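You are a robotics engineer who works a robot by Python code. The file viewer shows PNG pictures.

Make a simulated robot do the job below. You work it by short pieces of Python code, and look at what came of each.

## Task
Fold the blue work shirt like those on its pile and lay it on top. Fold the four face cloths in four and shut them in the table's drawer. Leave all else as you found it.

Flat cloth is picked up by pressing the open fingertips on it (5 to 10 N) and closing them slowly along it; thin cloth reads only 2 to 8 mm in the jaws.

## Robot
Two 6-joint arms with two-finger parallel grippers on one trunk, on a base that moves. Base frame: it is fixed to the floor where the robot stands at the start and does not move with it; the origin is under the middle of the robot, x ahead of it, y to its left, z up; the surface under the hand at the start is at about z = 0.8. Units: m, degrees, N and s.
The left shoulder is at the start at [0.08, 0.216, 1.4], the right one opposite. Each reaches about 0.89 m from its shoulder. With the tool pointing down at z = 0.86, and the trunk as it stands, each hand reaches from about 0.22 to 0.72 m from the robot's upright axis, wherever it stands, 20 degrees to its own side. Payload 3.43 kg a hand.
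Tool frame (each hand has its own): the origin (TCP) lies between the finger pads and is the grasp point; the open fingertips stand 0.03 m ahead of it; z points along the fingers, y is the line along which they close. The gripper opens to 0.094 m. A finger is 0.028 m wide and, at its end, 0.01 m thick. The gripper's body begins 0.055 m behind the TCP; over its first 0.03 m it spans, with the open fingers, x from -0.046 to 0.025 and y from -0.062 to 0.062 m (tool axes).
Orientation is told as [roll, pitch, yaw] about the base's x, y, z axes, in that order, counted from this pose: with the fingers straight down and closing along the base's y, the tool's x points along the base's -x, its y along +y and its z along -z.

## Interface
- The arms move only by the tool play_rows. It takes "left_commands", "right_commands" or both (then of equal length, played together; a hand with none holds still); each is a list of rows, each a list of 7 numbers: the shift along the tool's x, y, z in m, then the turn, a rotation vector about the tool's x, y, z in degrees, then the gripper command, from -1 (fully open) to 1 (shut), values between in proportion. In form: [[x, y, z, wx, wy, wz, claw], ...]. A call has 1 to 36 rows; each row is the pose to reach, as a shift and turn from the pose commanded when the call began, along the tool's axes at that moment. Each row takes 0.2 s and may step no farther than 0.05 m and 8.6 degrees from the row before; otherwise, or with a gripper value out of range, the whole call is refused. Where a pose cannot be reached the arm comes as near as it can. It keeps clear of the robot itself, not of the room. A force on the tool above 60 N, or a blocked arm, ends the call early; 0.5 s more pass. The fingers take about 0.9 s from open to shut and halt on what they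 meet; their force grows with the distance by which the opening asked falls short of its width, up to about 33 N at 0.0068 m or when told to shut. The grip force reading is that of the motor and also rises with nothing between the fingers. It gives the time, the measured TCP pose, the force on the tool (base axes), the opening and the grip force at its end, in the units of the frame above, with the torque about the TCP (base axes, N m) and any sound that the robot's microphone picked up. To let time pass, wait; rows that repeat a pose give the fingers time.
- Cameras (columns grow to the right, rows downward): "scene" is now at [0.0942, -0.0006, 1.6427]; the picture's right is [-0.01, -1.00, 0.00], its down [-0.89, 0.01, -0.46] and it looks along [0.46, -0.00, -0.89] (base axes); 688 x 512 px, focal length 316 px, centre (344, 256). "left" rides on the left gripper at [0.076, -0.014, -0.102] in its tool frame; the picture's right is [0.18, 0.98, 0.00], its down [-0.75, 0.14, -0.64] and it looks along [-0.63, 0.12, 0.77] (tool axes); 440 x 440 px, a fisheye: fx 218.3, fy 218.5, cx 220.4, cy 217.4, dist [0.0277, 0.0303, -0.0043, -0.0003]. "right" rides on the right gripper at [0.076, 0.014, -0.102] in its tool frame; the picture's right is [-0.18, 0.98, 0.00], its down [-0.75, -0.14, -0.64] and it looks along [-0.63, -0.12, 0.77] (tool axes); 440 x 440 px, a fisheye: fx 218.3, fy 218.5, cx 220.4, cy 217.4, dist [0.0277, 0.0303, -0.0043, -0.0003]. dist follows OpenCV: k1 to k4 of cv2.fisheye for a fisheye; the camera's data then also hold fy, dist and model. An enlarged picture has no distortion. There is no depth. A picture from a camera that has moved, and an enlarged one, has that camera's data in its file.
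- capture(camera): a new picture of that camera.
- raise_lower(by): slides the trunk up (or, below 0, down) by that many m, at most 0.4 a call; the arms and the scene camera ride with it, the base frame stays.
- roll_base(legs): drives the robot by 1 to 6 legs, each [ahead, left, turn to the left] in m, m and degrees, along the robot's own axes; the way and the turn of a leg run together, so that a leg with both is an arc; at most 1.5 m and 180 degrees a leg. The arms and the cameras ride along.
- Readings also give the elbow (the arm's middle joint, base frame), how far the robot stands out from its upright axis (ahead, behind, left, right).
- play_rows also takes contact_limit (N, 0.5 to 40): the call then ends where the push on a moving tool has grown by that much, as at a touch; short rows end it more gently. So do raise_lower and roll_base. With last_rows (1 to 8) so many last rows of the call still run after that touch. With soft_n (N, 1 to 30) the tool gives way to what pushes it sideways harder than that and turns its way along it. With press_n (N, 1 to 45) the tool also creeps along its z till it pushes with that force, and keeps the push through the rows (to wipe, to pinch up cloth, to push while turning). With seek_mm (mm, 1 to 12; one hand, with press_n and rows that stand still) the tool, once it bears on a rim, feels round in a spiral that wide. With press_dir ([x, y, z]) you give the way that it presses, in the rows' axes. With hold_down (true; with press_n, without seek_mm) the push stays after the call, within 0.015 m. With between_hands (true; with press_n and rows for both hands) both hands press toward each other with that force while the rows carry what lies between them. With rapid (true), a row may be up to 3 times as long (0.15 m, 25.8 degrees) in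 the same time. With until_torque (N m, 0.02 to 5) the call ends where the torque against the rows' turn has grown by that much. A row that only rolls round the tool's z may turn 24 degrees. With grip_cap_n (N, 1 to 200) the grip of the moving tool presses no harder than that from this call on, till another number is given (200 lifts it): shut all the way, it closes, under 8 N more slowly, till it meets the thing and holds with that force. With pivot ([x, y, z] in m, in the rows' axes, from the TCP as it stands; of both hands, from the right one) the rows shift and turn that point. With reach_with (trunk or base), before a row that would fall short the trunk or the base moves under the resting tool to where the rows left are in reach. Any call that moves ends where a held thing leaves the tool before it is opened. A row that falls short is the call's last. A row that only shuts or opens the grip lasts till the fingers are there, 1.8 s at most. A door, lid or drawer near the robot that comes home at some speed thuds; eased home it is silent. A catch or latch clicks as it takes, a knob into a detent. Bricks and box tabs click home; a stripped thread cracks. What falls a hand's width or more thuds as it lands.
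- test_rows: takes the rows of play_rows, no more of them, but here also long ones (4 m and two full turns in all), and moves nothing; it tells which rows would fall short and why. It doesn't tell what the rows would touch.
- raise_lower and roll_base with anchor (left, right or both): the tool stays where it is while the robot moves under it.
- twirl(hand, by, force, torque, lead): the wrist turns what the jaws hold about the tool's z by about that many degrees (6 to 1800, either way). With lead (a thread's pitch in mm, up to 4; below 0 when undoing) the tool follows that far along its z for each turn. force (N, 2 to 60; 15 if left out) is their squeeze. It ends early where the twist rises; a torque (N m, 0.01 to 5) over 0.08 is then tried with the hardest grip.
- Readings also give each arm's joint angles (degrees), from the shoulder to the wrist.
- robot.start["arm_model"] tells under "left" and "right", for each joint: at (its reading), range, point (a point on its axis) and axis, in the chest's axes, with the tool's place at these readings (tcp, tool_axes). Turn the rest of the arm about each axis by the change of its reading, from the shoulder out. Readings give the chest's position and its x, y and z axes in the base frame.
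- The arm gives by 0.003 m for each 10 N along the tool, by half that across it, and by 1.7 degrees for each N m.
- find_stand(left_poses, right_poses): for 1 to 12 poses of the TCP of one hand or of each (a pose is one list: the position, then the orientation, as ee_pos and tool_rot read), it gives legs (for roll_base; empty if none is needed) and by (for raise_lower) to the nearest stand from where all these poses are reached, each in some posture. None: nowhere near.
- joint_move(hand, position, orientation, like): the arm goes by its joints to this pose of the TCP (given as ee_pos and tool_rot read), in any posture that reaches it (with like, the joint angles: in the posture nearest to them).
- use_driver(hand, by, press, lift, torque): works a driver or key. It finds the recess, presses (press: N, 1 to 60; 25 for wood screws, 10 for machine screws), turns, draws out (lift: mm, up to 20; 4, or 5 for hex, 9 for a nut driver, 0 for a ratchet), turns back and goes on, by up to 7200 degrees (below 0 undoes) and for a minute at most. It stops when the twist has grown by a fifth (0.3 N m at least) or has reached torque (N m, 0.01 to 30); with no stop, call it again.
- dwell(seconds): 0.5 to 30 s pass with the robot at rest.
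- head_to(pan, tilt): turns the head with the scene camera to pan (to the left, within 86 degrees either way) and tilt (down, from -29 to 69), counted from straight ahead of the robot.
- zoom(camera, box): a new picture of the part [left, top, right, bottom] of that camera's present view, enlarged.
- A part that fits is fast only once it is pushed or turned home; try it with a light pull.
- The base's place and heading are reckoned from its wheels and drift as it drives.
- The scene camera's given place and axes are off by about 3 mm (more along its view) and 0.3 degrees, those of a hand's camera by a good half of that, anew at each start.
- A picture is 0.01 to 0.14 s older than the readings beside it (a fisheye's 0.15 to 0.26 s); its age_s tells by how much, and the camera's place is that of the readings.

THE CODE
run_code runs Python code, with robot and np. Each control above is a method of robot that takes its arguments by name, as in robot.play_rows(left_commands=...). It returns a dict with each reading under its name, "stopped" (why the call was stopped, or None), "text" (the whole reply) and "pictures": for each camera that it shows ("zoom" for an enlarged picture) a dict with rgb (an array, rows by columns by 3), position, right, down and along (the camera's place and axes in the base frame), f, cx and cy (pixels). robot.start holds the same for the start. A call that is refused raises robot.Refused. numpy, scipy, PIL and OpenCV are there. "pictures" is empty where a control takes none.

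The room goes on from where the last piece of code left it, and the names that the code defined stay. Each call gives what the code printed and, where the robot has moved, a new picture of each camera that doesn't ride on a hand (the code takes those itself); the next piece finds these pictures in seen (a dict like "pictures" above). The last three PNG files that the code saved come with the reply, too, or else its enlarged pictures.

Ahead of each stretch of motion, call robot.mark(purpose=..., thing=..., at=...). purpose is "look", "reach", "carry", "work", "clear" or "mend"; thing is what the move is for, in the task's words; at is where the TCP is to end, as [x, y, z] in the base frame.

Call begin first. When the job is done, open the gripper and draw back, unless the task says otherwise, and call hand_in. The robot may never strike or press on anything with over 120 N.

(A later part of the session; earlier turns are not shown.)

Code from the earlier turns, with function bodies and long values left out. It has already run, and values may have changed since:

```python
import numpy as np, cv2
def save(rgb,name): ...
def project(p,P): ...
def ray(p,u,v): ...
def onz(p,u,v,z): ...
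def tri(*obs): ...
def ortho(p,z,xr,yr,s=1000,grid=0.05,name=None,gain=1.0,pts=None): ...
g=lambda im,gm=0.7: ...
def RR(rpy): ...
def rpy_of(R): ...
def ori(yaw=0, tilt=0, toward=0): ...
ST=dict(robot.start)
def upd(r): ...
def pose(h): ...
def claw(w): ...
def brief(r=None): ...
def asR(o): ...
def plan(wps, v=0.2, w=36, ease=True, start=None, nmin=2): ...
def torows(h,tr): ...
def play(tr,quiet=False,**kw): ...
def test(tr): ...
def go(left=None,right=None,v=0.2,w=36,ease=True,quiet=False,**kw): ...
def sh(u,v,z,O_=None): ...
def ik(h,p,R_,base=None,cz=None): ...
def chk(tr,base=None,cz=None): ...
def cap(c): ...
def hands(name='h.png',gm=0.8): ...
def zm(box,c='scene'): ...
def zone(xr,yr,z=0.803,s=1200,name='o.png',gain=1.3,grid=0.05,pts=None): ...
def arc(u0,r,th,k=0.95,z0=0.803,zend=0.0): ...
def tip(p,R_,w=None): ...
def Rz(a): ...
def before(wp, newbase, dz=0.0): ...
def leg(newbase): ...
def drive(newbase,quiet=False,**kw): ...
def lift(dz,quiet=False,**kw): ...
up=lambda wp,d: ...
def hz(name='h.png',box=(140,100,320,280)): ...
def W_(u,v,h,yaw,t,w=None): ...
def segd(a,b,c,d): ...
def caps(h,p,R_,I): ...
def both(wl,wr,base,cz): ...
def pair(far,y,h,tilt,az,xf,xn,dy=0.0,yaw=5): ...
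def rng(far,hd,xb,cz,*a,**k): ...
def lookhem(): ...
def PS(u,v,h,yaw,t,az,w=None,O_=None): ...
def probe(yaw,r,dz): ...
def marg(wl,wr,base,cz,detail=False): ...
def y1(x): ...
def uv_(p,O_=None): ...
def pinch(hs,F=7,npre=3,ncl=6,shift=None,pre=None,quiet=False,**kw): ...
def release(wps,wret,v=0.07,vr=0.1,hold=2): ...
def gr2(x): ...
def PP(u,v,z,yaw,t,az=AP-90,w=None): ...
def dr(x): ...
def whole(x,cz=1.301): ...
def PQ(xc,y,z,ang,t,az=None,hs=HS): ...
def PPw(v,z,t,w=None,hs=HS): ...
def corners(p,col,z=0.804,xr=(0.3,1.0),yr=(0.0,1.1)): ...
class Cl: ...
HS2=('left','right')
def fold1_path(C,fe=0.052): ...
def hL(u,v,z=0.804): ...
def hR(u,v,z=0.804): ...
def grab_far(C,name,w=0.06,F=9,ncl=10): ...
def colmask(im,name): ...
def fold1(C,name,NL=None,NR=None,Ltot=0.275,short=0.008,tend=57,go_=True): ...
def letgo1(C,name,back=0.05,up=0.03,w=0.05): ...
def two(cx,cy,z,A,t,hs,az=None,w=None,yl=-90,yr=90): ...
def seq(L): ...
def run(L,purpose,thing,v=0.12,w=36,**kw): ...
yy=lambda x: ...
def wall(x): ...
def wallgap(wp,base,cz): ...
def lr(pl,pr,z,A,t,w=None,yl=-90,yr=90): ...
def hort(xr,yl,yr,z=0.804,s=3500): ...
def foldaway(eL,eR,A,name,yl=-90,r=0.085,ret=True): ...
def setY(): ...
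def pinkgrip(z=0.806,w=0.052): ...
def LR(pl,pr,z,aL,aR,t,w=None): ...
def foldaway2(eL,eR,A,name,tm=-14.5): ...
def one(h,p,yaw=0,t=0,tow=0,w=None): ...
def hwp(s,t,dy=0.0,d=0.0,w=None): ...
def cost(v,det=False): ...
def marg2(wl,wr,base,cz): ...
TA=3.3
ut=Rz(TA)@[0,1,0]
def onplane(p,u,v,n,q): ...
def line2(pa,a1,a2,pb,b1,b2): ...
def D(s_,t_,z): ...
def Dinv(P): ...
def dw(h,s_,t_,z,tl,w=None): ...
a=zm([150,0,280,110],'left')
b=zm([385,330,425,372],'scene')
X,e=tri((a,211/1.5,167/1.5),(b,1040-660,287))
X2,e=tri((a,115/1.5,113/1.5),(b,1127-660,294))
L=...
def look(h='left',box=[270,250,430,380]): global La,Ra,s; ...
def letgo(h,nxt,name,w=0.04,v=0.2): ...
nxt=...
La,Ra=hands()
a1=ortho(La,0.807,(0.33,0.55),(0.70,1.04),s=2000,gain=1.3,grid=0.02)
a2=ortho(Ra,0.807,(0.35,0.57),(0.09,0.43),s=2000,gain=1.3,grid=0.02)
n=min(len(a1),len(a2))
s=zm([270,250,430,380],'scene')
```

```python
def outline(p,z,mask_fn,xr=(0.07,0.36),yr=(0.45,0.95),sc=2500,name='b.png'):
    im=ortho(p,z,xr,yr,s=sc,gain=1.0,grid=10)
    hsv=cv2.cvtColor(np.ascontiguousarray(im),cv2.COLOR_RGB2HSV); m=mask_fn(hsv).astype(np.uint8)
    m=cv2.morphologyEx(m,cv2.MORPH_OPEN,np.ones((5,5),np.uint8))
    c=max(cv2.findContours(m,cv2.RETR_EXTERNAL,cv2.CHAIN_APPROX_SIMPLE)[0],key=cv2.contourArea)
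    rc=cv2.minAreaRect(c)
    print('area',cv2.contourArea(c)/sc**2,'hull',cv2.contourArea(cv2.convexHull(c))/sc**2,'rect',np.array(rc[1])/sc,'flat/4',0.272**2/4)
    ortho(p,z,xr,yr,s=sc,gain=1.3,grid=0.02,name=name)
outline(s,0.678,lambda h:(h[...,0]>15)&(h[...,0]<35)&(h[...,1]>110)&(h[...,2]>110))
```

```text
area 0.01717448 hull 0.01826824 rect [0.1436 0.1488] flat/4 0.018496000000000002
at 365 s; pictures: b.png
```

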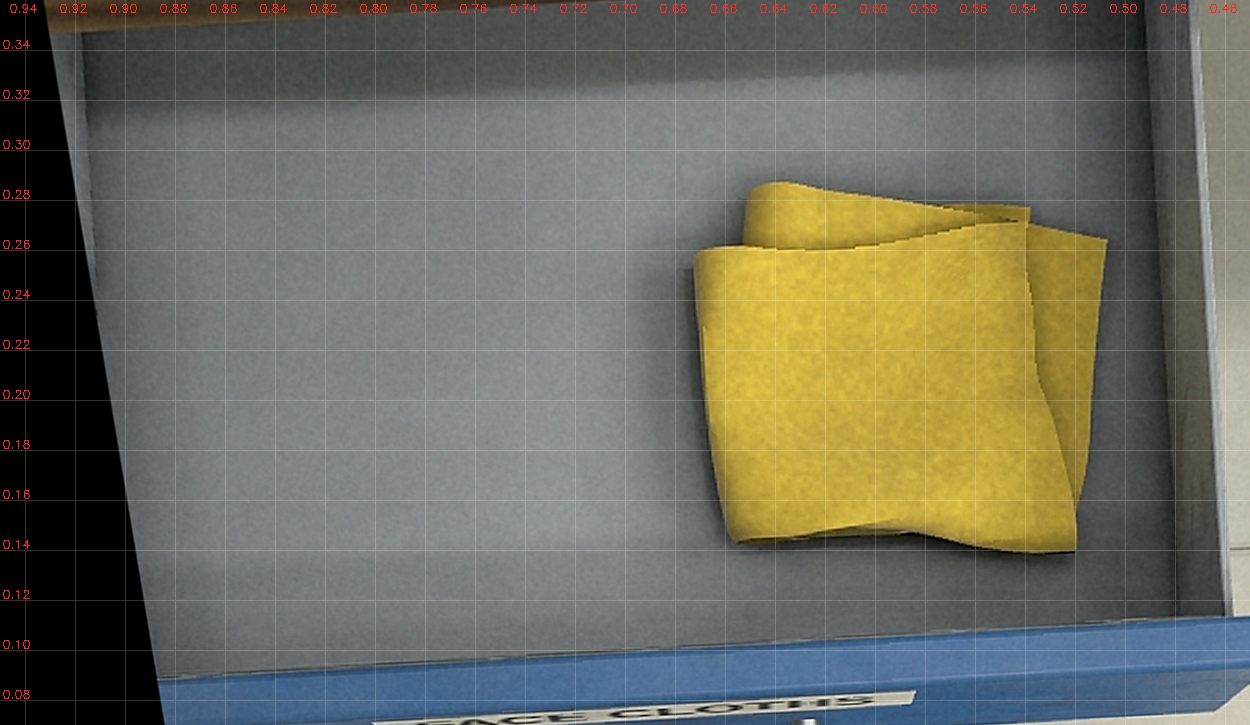

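```python
r=run([{**one('left',(0.441,0.856,0.812),1.0,w=0.085),**one('right',(0.460,0.2515,0.812),0.3,w=0.085)}],'reach','green and pink face cloths',v=0.08)
robot.mark(purpose='work',thing='green and pink face cloths: pinch the middle for the second fold',at=[0.441,0.856,0.835])
r=pinch(HS2,F=11,npre=4,ncl=12)
La,Ra=hands()
a1=ortho(La,0.807,(0.33,0.55),(0.70,1.04),s=2000,gain=1.3,grid=0.02); a2=ortho(Ra,0.807,(0.35,0.57),(0.09,0.43),s=2000,gain=0.9,grid=0.02); n=min(len(a1),len(a2)); save(np.hstack([a1[:n],a2[:n]]),'a.png')
s1=zm([230,180,340,265],'scene'); s2=zm([420,180,530,265],'scene'); save(np.hstack([g(s1['rgb'],0.8),g(s2['rgb'],0.8)]),'zs.png')
```

```text
left n 7 reach 0.637/.68 flex 68/147 wrist 98/115 yaw -3..-3 roll 0..0 q7 -1..1 elbow z 1.10
right n 7 reach 0.656/.68 flex 64/147 wrist 98/115 yaw -21..-21 roll 0..0 q7 18..19 elbow z 1.11
every row is in reach
t 366.6 stopped None base [-0.1619, 0.6372, 3.2] chest z 1.3911
  left [0.4409, 0.8554, 0.8416] [0.0, 0.1, 1.4] F [-1.7, -0.9, 1.0] w 0.0842 gf 0.1 elb [0.126, 0.856, 1.102] q [-3.3, 31.5, 0.0, 55.3, 0.0, -86.9, 1.4]
  right [0.4608, 0.2512, 0.8421] [0.0, 0.2, 0.2] F [-0.2, -0.5, -0.8] w 0.0858 gf 0.1 elb [0.167, 0.348, 1.126] q [21.4, 37.5, 0.0, 44.9, -0.1, -82.6, -18.3]
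  > left joints allow a turn about the tool's z of: [170.0, -170.0] | right joints allow a turn about the tool's z of: [190.0, -150.0]
t 373.4 stopped None base [-0.1619, 0.6373, 3.2] chest z 1.3911
  left [0.4419, 0.8565, 0.836] [0.2, -0.1, 1.2] F [-1.6, 1.2, 11.0] w 0.016 gf 32.0 elb [0.131, 0.856, 1.106] q [-3.4, 32.5, 0.0, 52.3, -0.3, -84.9, 1.4]
  right [0.4608, 0.251, 0.8364] [-0.1, -0.4, 0.2] F [-0.3, -0.2, 11.5] w 0.0113 gf 33.3 elb [0.17, 0.347, 1.129] q [21.4, 38.2, 0.0, 42.2, 0.0, -80.1, -18.4]
  > left joints allow a turn about the tool's z of: [170.0, -170.0] | right joints allow a turn about the tool's z of: [190.0, -150.0]
at 373 s; pictures: scene, h.png, a.png, zs.png
```

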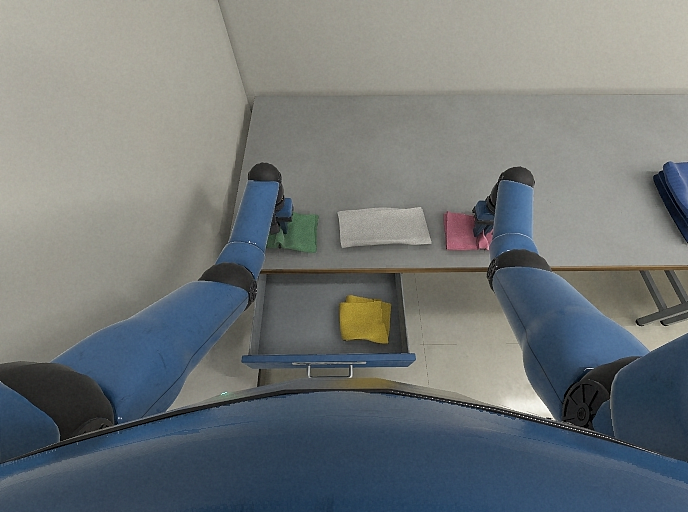

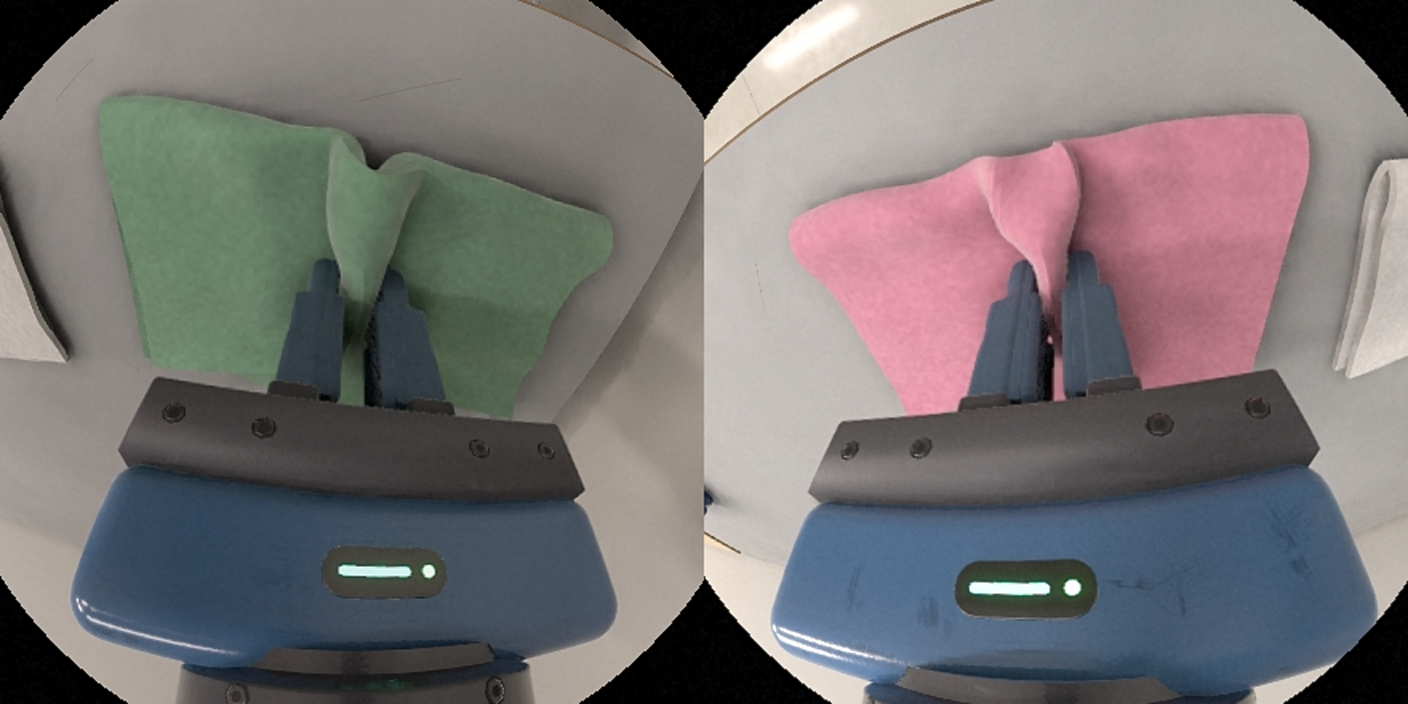

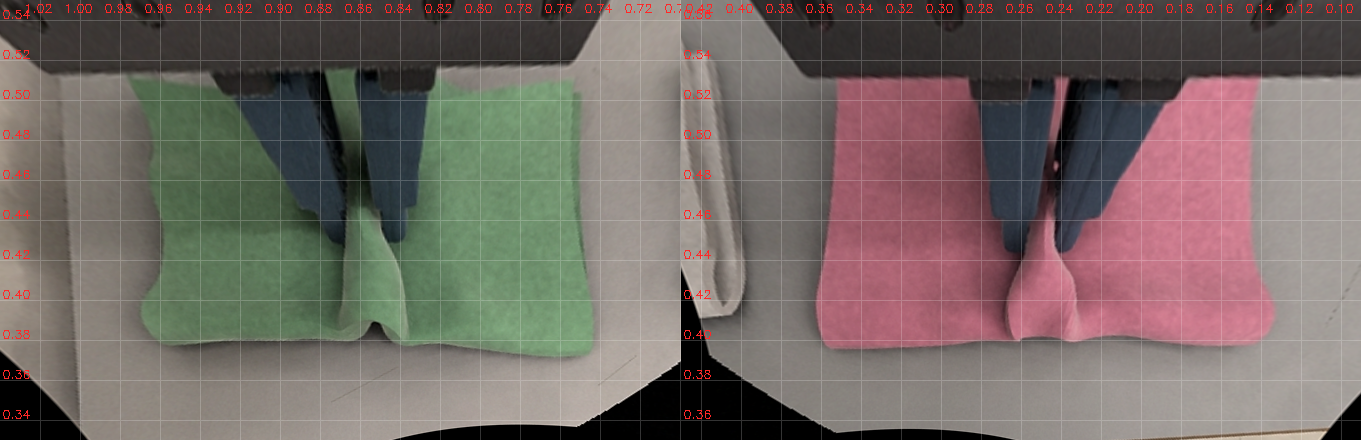

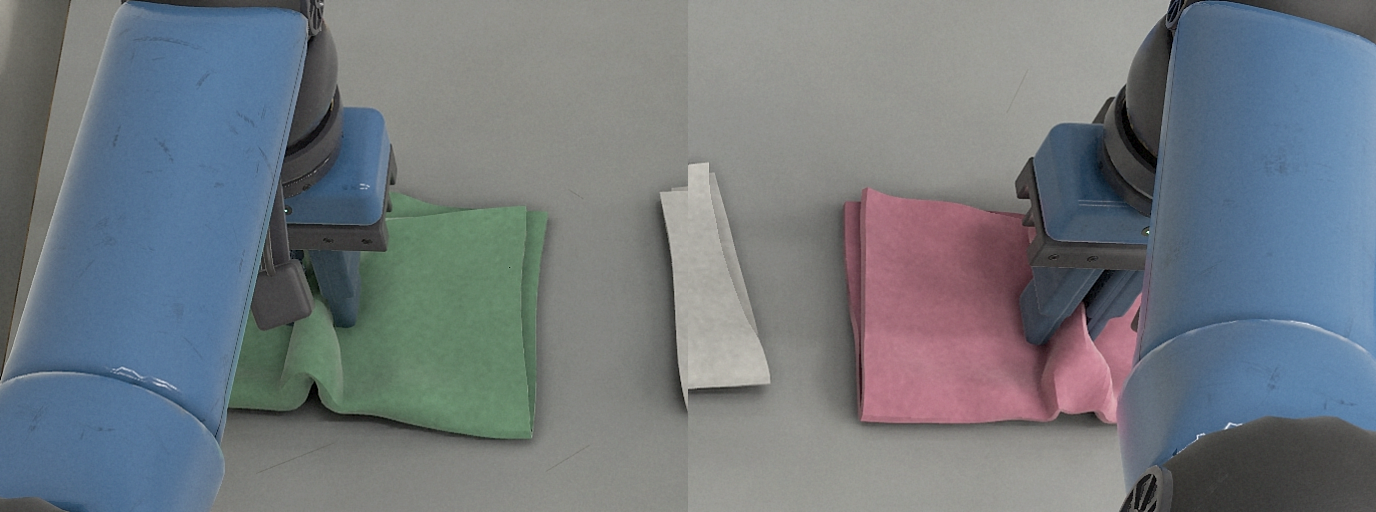

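```python
lw=[one('left',(0.441,0.856,0.87),1.0),one('left',(0.441,0.856,0.945),1.0,12,0)]; lw+= [lw[-1]]*4
rw=[one('right',(0.460,0.2515,0.87),0.3),one('right',(0.452,0.258,0.942),1,9,10),{'right':tip(D(0.20,-0.24,0.94),ori(TA,19,TA+55))},dw('right',0.125,-0.02,0.865,38),dw('right',0.12,0.125,0.803,47),dw('right',0.12,0.18,0.793,46)]
L=[{**a,**b} for a,b in zip(lw,rw)]
print([marg(x['left'],x['right'],ST['robot x, y, heading'],1.391,True) for x in L])
r=run(L,'carry','pink face cloth into the drawer (green one lifted into four)',v=[0.1,0.11,0.2,0.2,0.17,0.1])
look('right',[240,250,400,380])
```

```text
[(16.5, 'Lwrist'), (10.8, 'Rwrist'), (3.2, 'Rwrist'), (11.8, 'Lwrist'), (11.8, 'Lwrist'), (11.8, 'Lwrist')]
left n 29 reach 0.638/.68 flex 90/147 wrist 103/115 yaw -3..-3 roll -0..0 q7 1..1 elbow z 1.08
right n 29 reach 0.656/.68 flex 122/147 wrist 112/115 yaw -23..42 roll -0..43 q7 -26..19 elbow z 1.03
every row is in reach
t 379.7 stopped None base [-0.1619, 0.6372, 3.2] chest z 1.3911
  left [0.4347, 0.855, 0.9671] [0.0, -11.5, 1.1] F [-0.2, -0.4, -0.7] w 0.0152 gf 30.8 elb [0.088, 0.855, 1.076] q [-3.5, 24.2, 0.0, 89.2, -0.3, -101.9, 1.2]
  right [0.1994, 0.8558, 0.8088] [46.0, 0.6, 3.4] F [-3.4, 1.1, -3.8] w 0.0101 gf 31.3 elb [-0.007, 0.49, 1.038] q [-42.1, 8.6, 0.0, 72.3, 41.5, -54.6, 25.3]
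  > left joints allow a turn about the tool's z of: [170.0, -170.0] | right joints allow a turn about the tool's z of: [140.0, -190.0]
at 380 s; pictures: scene, h.png, zs.png
```

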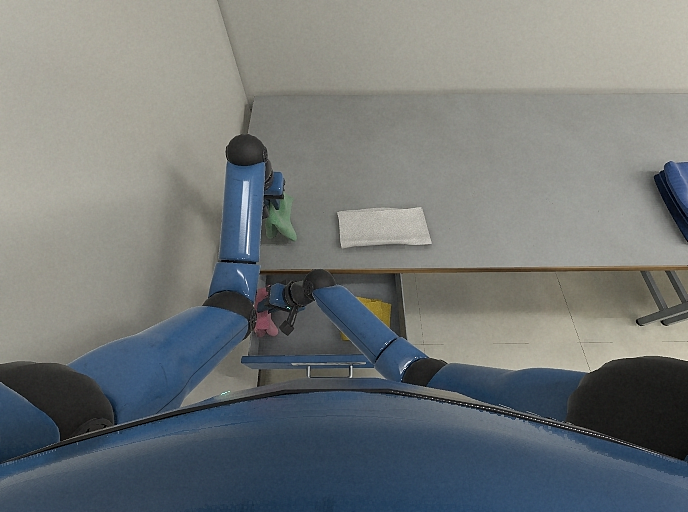

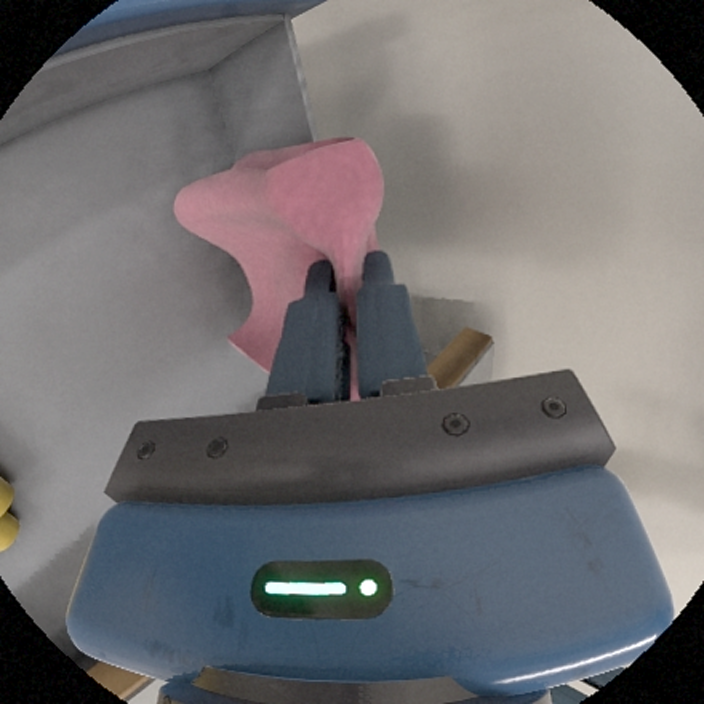

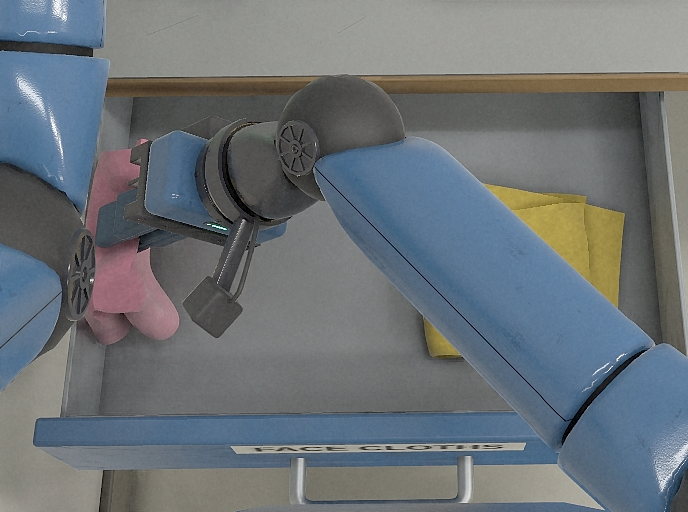

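```python
L=[dw('right',0.12,t_,z,tl) for t_,z,tl in [(0.168,0.770,47),(0.125,0.745,49),(0.094,0.716,47),(0.067,0.690,44)]]
r=run(L,'carry','pink face cloth: lay it flat in the drawer',v=[0.06,0.07,0.07,0.06])
look('right',[240,250,400,380])
```

```text
right n 14 reach 0.629/.68 flex 72/147 wrist 54/115 yaw 28..42 roll 42..52 q7 -25..0 elbow z 1.03
every row is in reach
t 383.4 stopped None base [-0.1619, 0.6372, 3.2] chest z 1.3911
  left [0.4348, 0.855, 0.967] [0.0, -11.5, 1.1] F [0.0, -0.4, -0.8] w 0.0152 gf 30.7 elb [0.088, 0.855, 1.076] q [-3.5, 24.2, 0.0, 89.2, -0.3, -101.9, 1.2]
  right [0.2086, 0.7447, 0.7123] [44.1, -0.5, 3.3] F [-1.7, 2.5, -2.6] w 0.0101 gf 31.7 elb [-0.013, 0.461, 1.0329] q [-28.5, 4.9, 0.0, 58.9, 50.9, -51.8, -0.4]
  > right joints allow a turn about the tool's z of: [170.0, -170.0]
at 383 s; pictures: scene, h.png, zs.png
```

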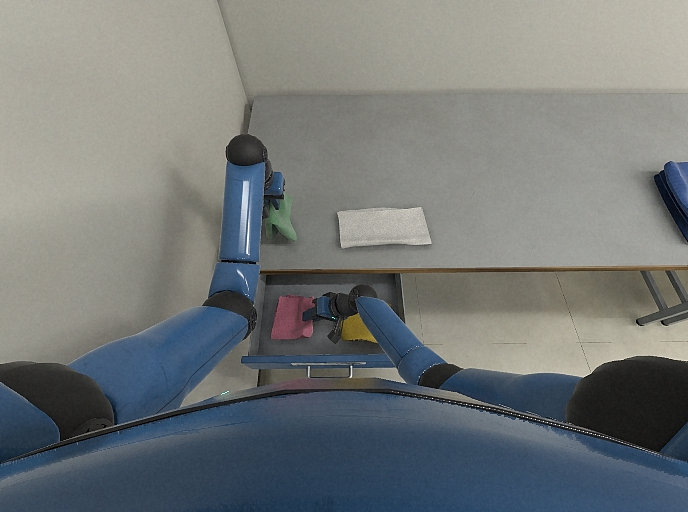

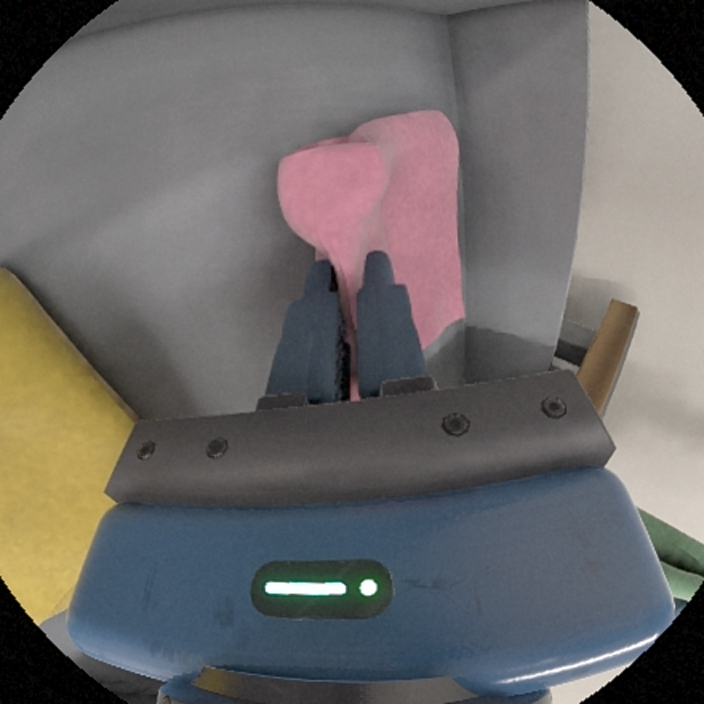

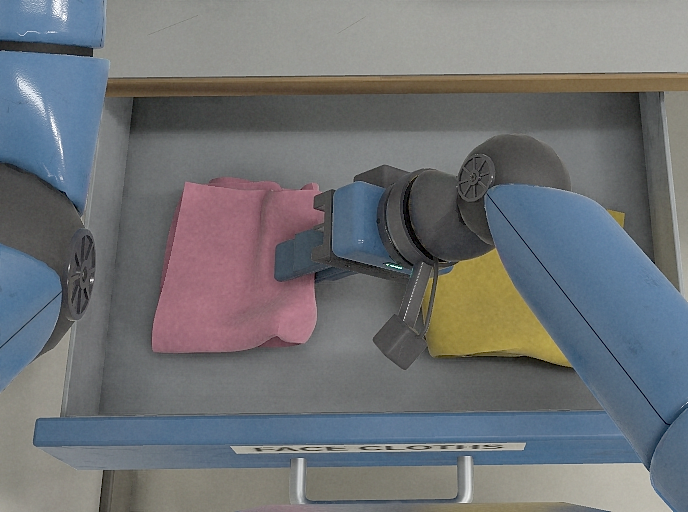

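```python
nxt=[dw('right',0.14,-0.06,0.855,24,0.065)['right'],one('right',(0.36,0.58,0.885),4,4,0,0.085)['right'],one('right',(0.468,0.546,0.872),5.5,w=0.085)['right']]
r=letgo('right',nxt,'pink face cloth')
La,Ra=hands()
ortho(Ra,0.807,(0.36,0.58),(0.38,0.72),s=3000,gain=0.95,grid=0.02,name='a.png')
s=zm([240,250,430,380],'scene'); save(g(s['rgb'],0.7),'zs.png')
```

```text
right n 22 reach 0.629/.68 flex 108/147 wrist 106/115 yaw 9..28 roll -1..51 q7 -22..1 elbow z 1.03
every row is in reach
t 388.4 stopped None base [-0.1619, 0.6372, 3.2] chest z 1.3911
  left [0.4348, 0.855, 0.9676] [0.0, -11.5, 1.1] F [0.0, -0.3, -0.5] w 0.0152 gf 30.8 elb [0.088, 0.855, 1.076] q [-3.5, 24.3, 0.0, 89.3, -0.3, -102.0, 1.2]
  right [0.4685, 0.5456, 0.9002] [-0.1, 0.5, 5.4] F [-0.2, 0.3, -1.3] w 0.0854 gf 0.1 elb [0.158, 0.476, 1.112] q [-9.3, 34.1, 0.0, 61.4, 0.0, -96.0, 7.2]
  > right joints allow a turn about the tool's z of: [160.0, -180.0]
at 388 s; pictures: scene, h.png, a.png, zs.png
```

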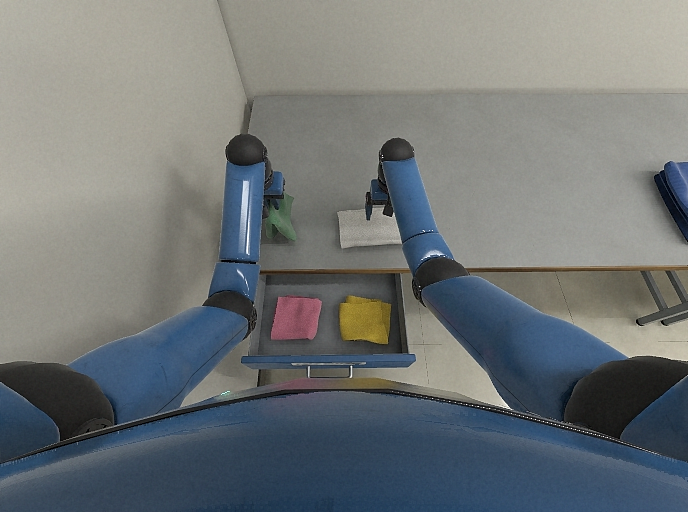

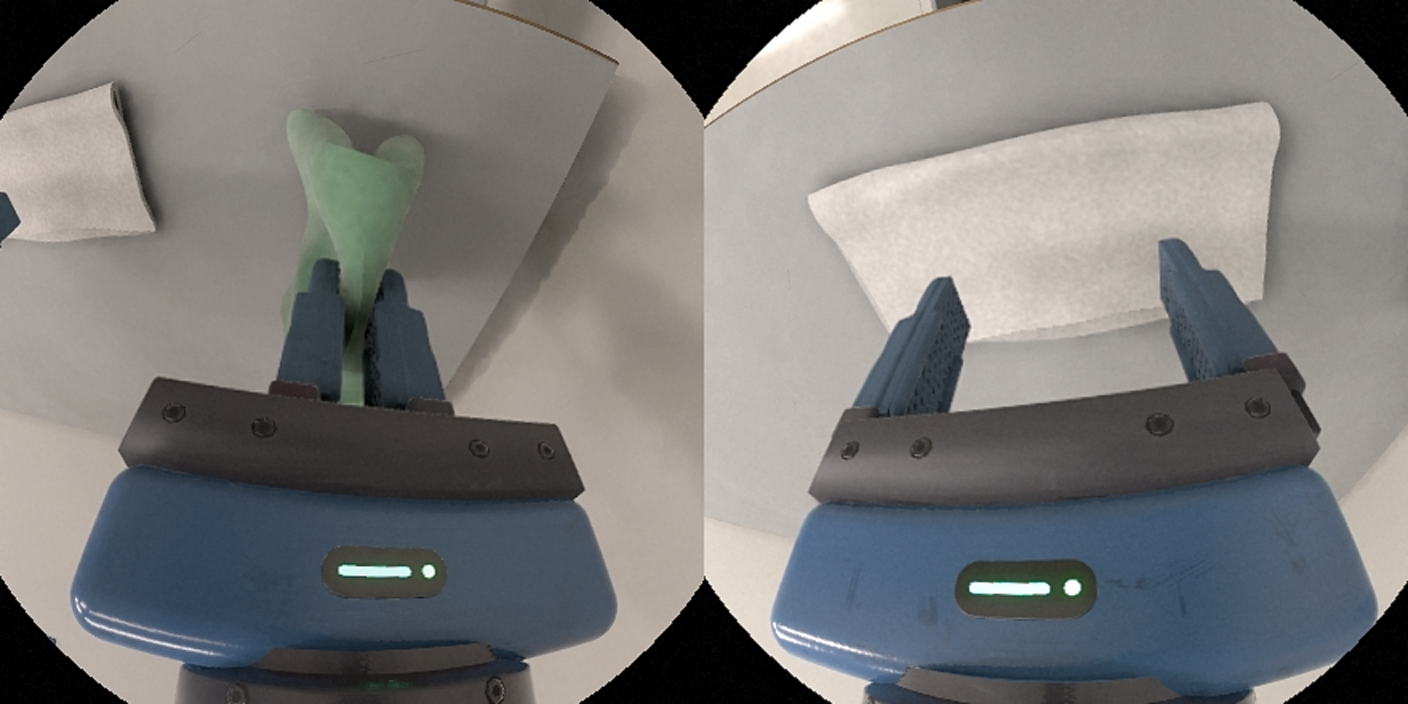

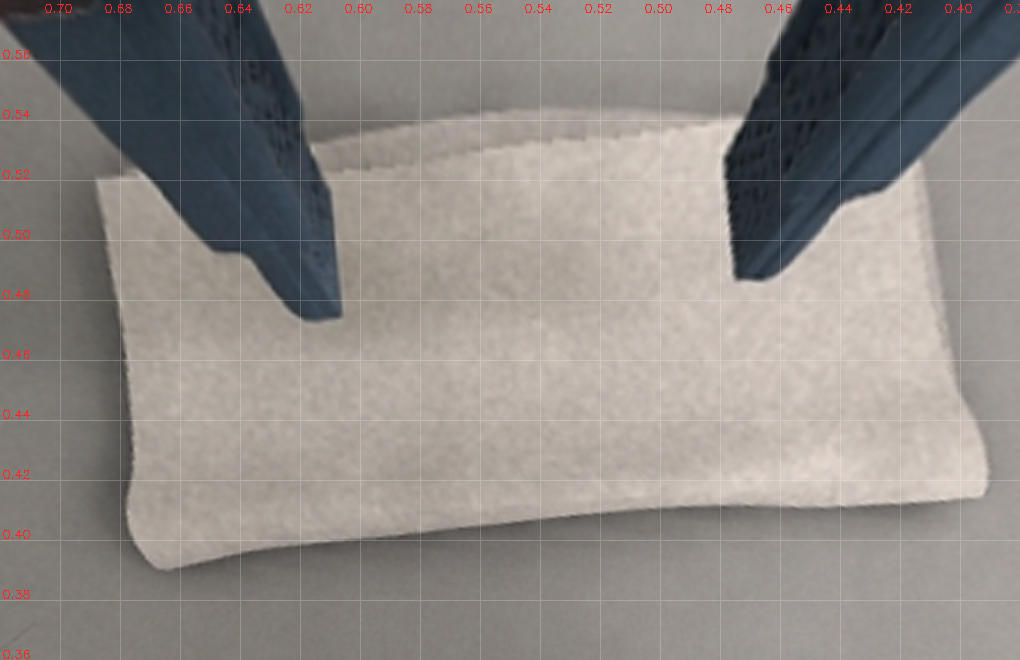

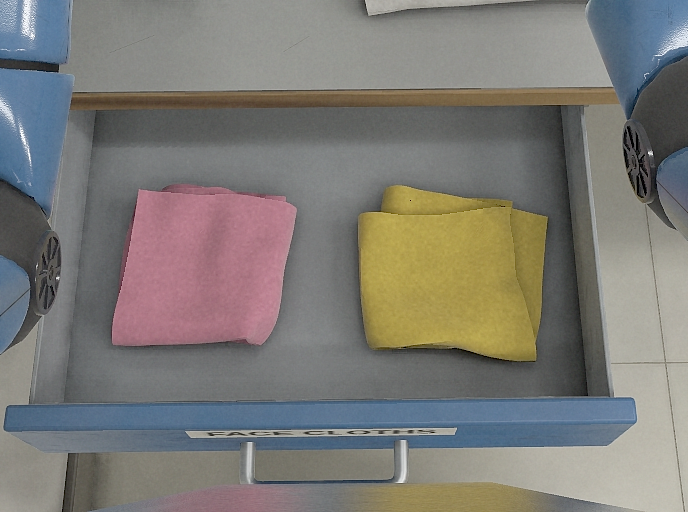

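```python
r=run([one('right',(0.471,0.542,0.812),6.5,w=0.085)],'reach','white face cloth',v=0.08)
robot.mark(purpose='work',thing='white face cloth: pinch the middle for the second fold',at=[0.471,0.542,0.835])
r=pinch(['right'],F=11,npre=4,ncl=12)
look('right',[325,180,435,265])
ortho(Ra,0.807,(0.36,0.58),(0.38,0.72),s=3000,gain=0.95,grid=0.02,name='a.png');
```

```text
right n 6 reach 0.652/.68 flex 61/147 wrist 95/115 yaw 9..9 roll -0..0 q7 -7..-6 elbow z 1.11
every row is in reach
t 390.3 stopped None base [-0.1619, 0.6372, 3.2] chest z 1.3911
  left [0.4348, 0.855, 0.9677] [0.0, -11.5, 1.1] F [-0.2, -0.4, -0.5] w 0.0152 gf 30.6 elb [0.088, 0.855, 1.076] q [-3.5, 24.3, 0.0, 89.3, -0.3, -102.0, 1.2]
  right [0.4711, 0.5422, 0.8423] [-0.1, -0.1, 6.4] F [-1.0, 0.5, 1.6] w 0.0854 gf 0.1 elb [0.166, 0.477, 1.119] q [-9.0, 35.8, 0.0, 48.0, -0.2, -83.7, 5.9]
  > right joints allow a turn about the tool's z of: [160.0, -170.0]
t 396.1 stopped None base [-0.1619, 0.6372, 3.2] chest z 1.3911
  left [0.4334, 0.8552, 0.9684] [0.0, -11.6, 1.1] F [-0.2, -0.7, -0.3] w 0.0152 gf 30.4 elb [0.088, 0.855, 1.076] q [-3.4, 24.2, 0.0, 89.3, -0.3, -102.0, 1.2]
  right [0.4723, 0.5418, 0.8365] [0.2, -0.4, 6.4] F [-0.7, -0.2, 13.3] w 0.0113 gf 31.7 elb [0.17, 0.477, 1.122] q [-8.8, 36.6, 0.0, 45.3, 0.1, -81.6, 5.6]
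  > right joints allow a turn about the tool's z of: [160.0, -170.0]
at 396 s; pictures: scene, h.png, zs.png, a.png
```

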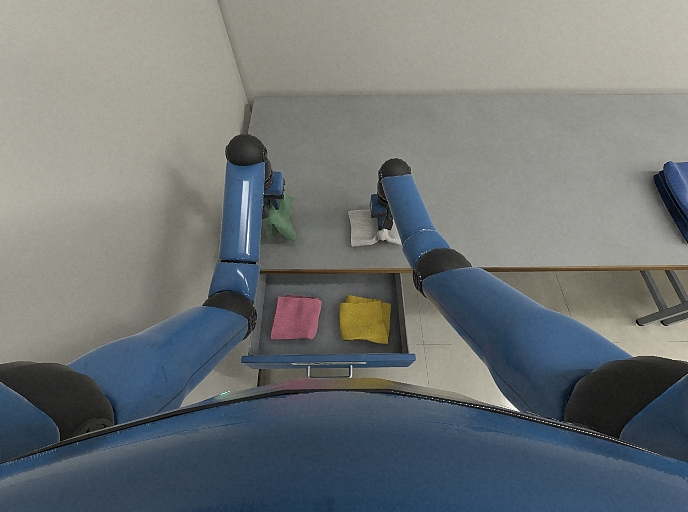

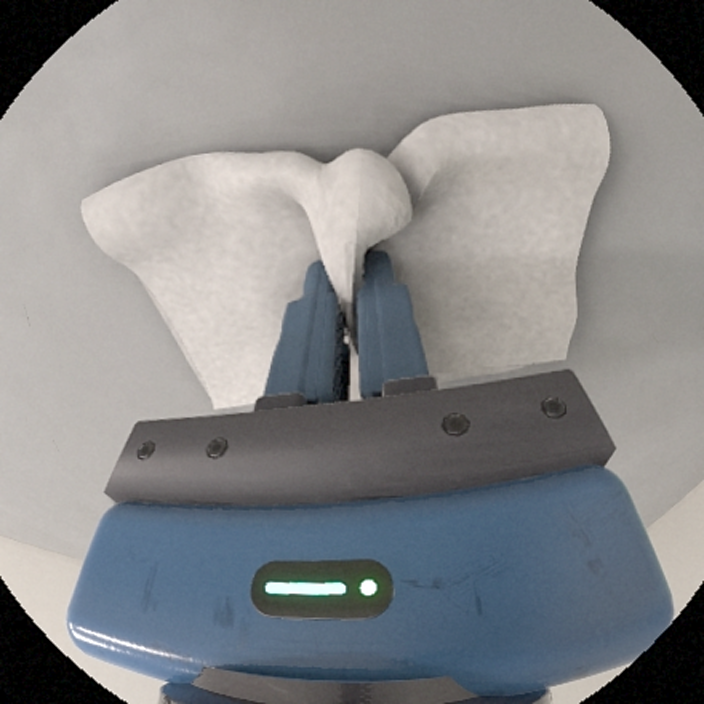

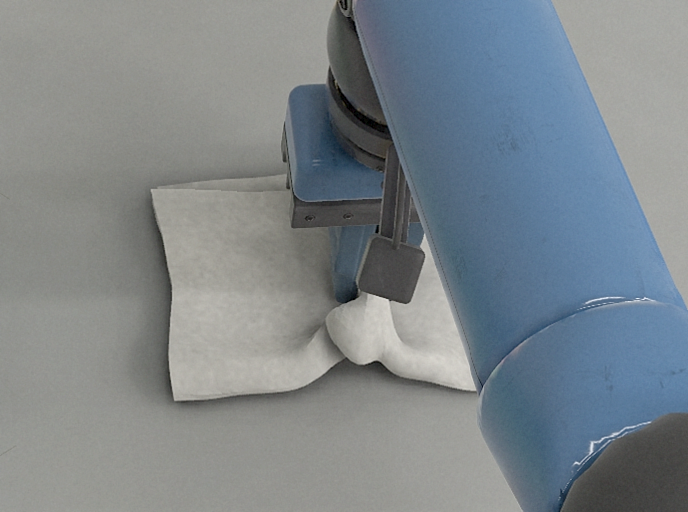

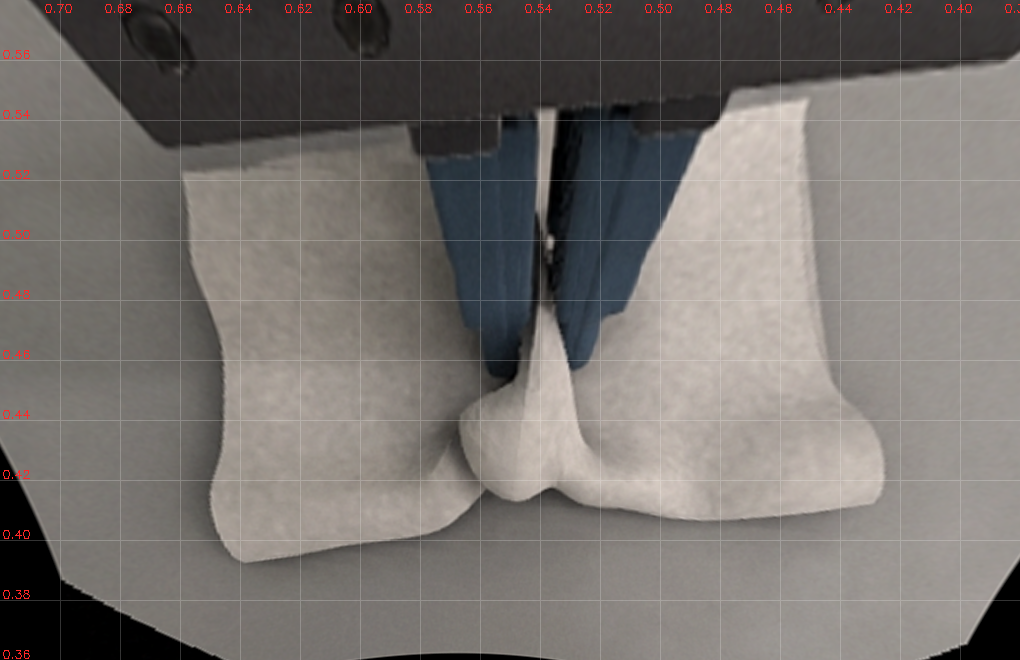

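```python
rw=[one('right',(0.471,0.542,0.87),6.5),one('right',(0.471,0.542,0.945),6,12,0)]; rw+=[rw[-1]]
lw=[{'left':tip(D(0.245,0.10,0.935),ori(TA,17,TA-45))},dw('left',0.14,0.0,0.885,33),dw('left',0.122,-0.125,0.835,47)]
L=[{**a,**b} for a,b in zip(lw,rw)]
print([marg(x['left'],x['right'],ST['robot x, y, heading'],1.391,True) for x in L])
r=run(L,'carry','green face cloth into the drawer (white one lifted into four)',v=[0.17,0.18,0.16])
look('left',[270,250,430,380])
```

```text
[(8.3, 'Lwrist'), (13.4, 'Rwrist'), (13.4, 'Rwrist')]
left n 14 reach 0.527/.68 flex 116/147 wrist 106/115 yaw -23..-3 roll -44..-0 q7 2..17 elbow z 1.03
right n 14 reach 0.652/.68 flex 86/147 wrist 101/115 yaw 9..10 roll -3..0 q7 -6..-5 elbow z 1.09
every row is in reach
t 399.7 stopped None base [-0.1619, 0.6372, 3.2] chest z 1.3911
  left [0.2187, 0.5954, 0.8551] [-47.2, 0.0, 3.2] F [-3.5, -0.5, -1.0] w 0.0094 gf 33.3 elb [-0.089, 0.854, 1.027] q [-23.2, -4.8, 0.0, 95.7, 44.6, -73.8, 16.8]
  right [0.4632, 0.5425, 0.9676] [-1.2, -11.6, 6.3] F [0.2, 0.5, -0.3] w 0.0109 gf 31.2 elb [0.121, 0.471, 1.085] q [-10.1, 27.0, 0.0, 84.9, -2.6, -100.5, 6.4]
  > left joints allow a turn about the tool's z of: [190.0, -150.0] | right joints allow a turn about the tool's z of: [160.0, -170.0]
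at 400 s; pictures: scene, h.png, zs.png
```

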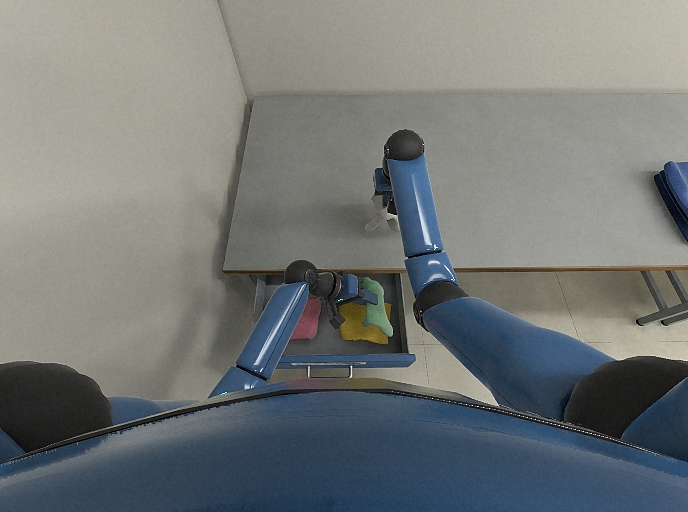

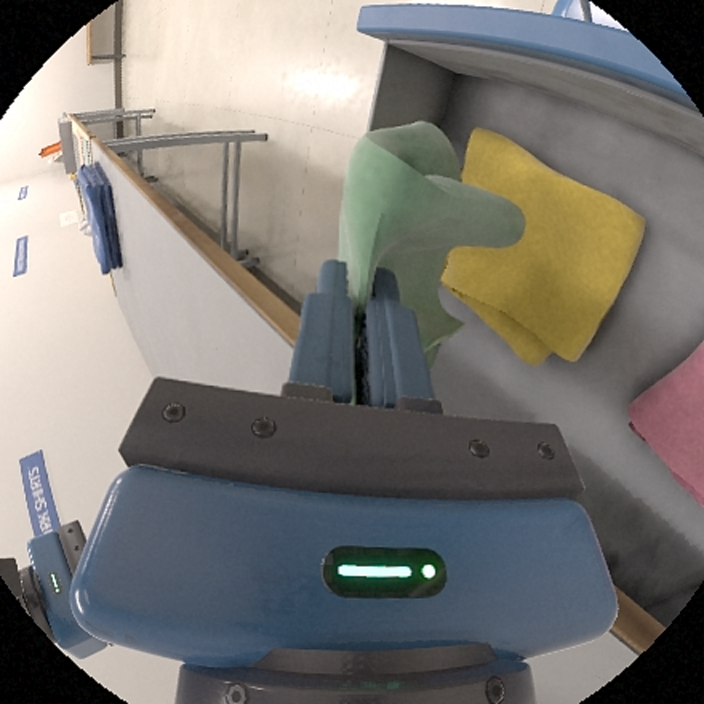

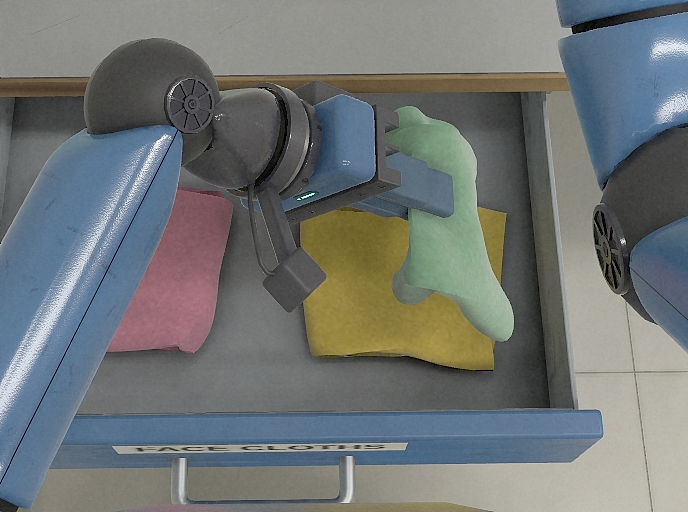

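```python
k=1/1.6
for nm,a,b in [('yel tube end',(493,369),(474,129)),('yel kink',(312,354),(645,220)),('yel far fold top',(303,210),(577,359)),('yel inner far',(332,181),(535,364)),('yel top far right',(467,203),(443,283)),('pink far fold',(232,200),(629,408)),('green lower tube',(408,293),(512,220)),('green upper tube',(500,325),(425,140))]:
    X,e=tri((s,*a),(La,b[0]*k,b[1]*k)); print(nm,Dinv(X),e)
for z in (0.72,0.74): print('free corner',Dinv(onz(La,464*k,322*k,z)))
```

```text
yel tube end [ 0.043 -0.175  0.678] [array([ 2. , -4.4]), array([ 2.2, -1.9])]
yel kink [ 0.057 -0.038  0.657] [array([ 2.4, -0.2]), array([1.5, 0.7])]
yel far fold top [ 0.17  -0.031  0.67 ] [array([ 0.5, -0.1]), array([0.2, 0.1])]
yel inner far [ 0.19  -0.055  0.681] [array([1.5, 0.4]), array([0.6, 0.8])]
yel top far right [ 0.175 -0.162  0.676] [array([-1.3, -3. ]), array([ 0.2, -1.8])]
pink far fold [0.184 0.029 0.655] [array([-0. ,  0.1]), array([-0.1,  0. ])]
green lower tube [ 0.089 -0.109  0.72 ] [array([ 0.6, -2.5]), array([ 1.2, -1.4])]
green upper tube [ 0.059 -0.173  0.742] [array([ 0.8, -3. ]), array([ 1.3, -1.7])]
free corner [ 0.173 -0.113  0.72 ]
free corner [ 0.161 -0.106  0.74 ]
at 400 s; pictures: none, as the robot has not moved
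```

```python
L=[dw('left',0.12,t_,z,tl) for t_,z,tl in [(-0.16,0.817,47),(-0.185,0.808,46),(-0.171,0.787,47),(-0.128,0.763,50),(-0.096,0.736,50),(-0.069,0.714,48)]]
r=run(L,'carry','green face cloth: lay it flat in the drawer',v=[0.1,0.08,0.06,0.07,0.07,0.06])
look('left',[270,250,430,380])
```

```text
left n 18 reach 0.602/.68 flex 95/147 wrist 73/115 yaw -33..-13 roll -54..-42 q7 -9..21 elbow z 1.03
every row is in reach
t 405.1 stopped None base [-0.1619, 0.6372, 3.2] chest z 1.3911
  left [0.2139, 0.6513, 0.7339] [-48.2, -0.1, 3.2] F [-2.6, 0.0, -1.0] w 0.0094 gf 32.5 elb [-0.069, 0.852, 1.028] q [-13.1, -1.7, 0.0, 68.9, 53.0, -65.5, -9.6]
  right [0.4632, 0.5423, 0.9675] [-1.2, -11.6, 6.3] F [0.2, 0.5, -0.3] w 0.0109 gf 31.7 elb [0.121, 0.471, 1.085] q [-10.1, 27.0, 0.0, 84.9, -2.6, -100.4, 6.4]
  > left joints allow a turn about the tool's z of: [160.0, -180.0]
at 405 s; pictures: scene, h.png, zs.png
```

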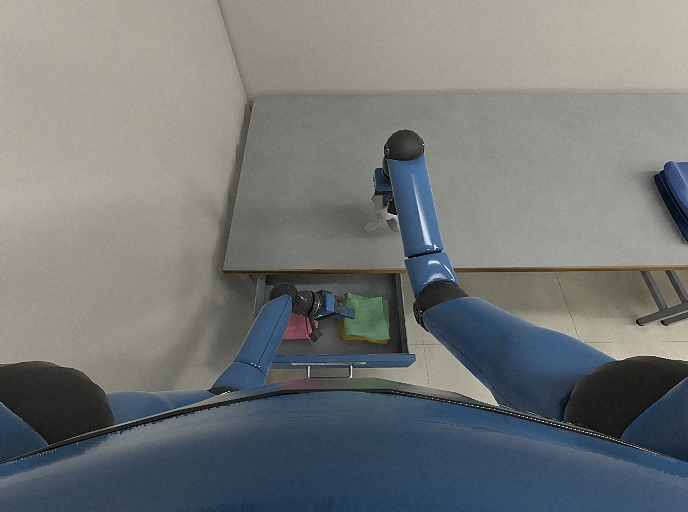

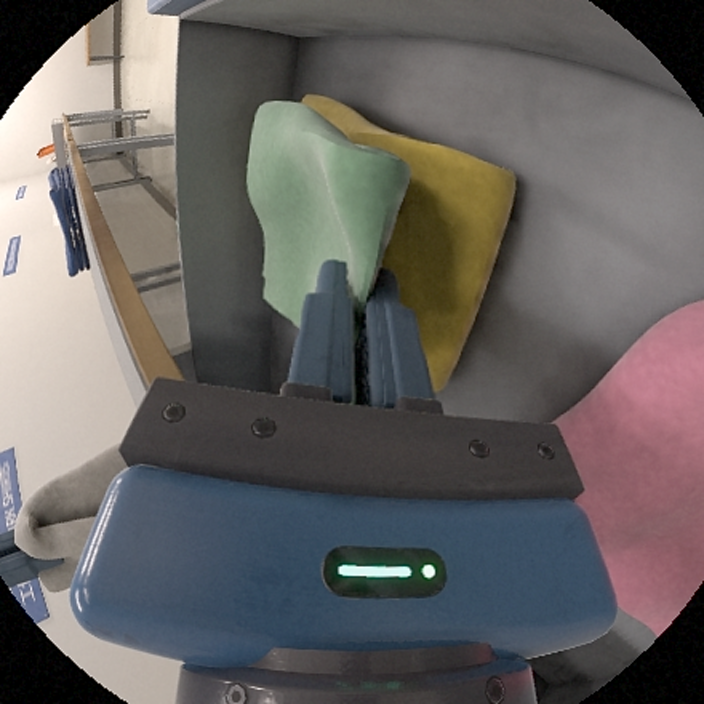

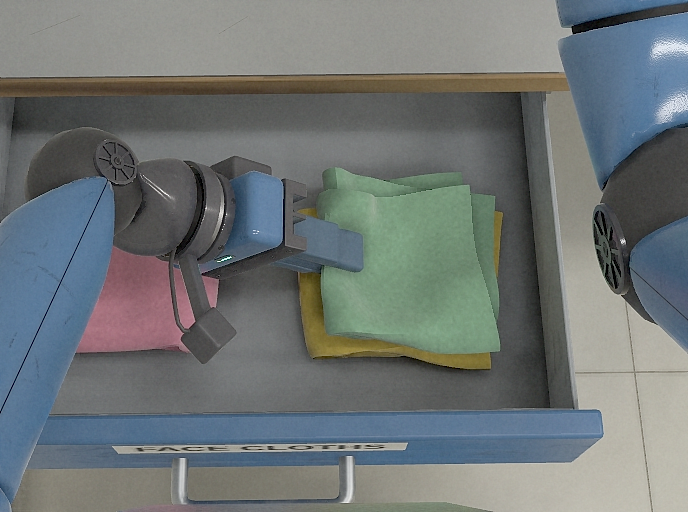

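```python
nxt=[dw('left',0.14,0.07,0.865,24,0.05)['left'],tip((0.365,0.865,0.935),ori(TA,22,TA),0.03)]
r=letgo('left',nxt,'green face cloth')
La,Ra=hands()
s=zm([240,250,430,380],'scene'); save(g(s['rgb'],0.7),'zs.png')
```

```text
left n 19 reach 0.603/.68 flex 116/147 wrist 109/115 yaw -13..-2 roll -53..1 q7 -11..9 elbow z 1.03
every row is in reach
t 410.5 stopped None base [-0.1619, 0.6372, 3.2] chest z 1.3911
  left [0.3538, 0.8643, 0.9634] [0.0, -22.0, 3.5] F [-1.6, -0.9, -0.3] w 0.0316 gf 0.0 elb [-0.02, 0.857, 1.035] q [-2.7, 6.1, 0.0, 112.4, -1.1, -96.5, 2.6]
  right [0.4632, 0.5424, 0.9675] [-1.2, -11.6, 6.3] F [0.2, 0.5, -0.3] w 0.0109 gf 31.9 elb [0.121, 0.471, 1.085] q [-10.1, 27.0, 0.0, 84.9, -2.6, -100.4, 6.4]
  > left joints allow a turn about the tool's z of: [170.0, -170.0]
at 411 s; pictures: scene, h.png, zs.png
```

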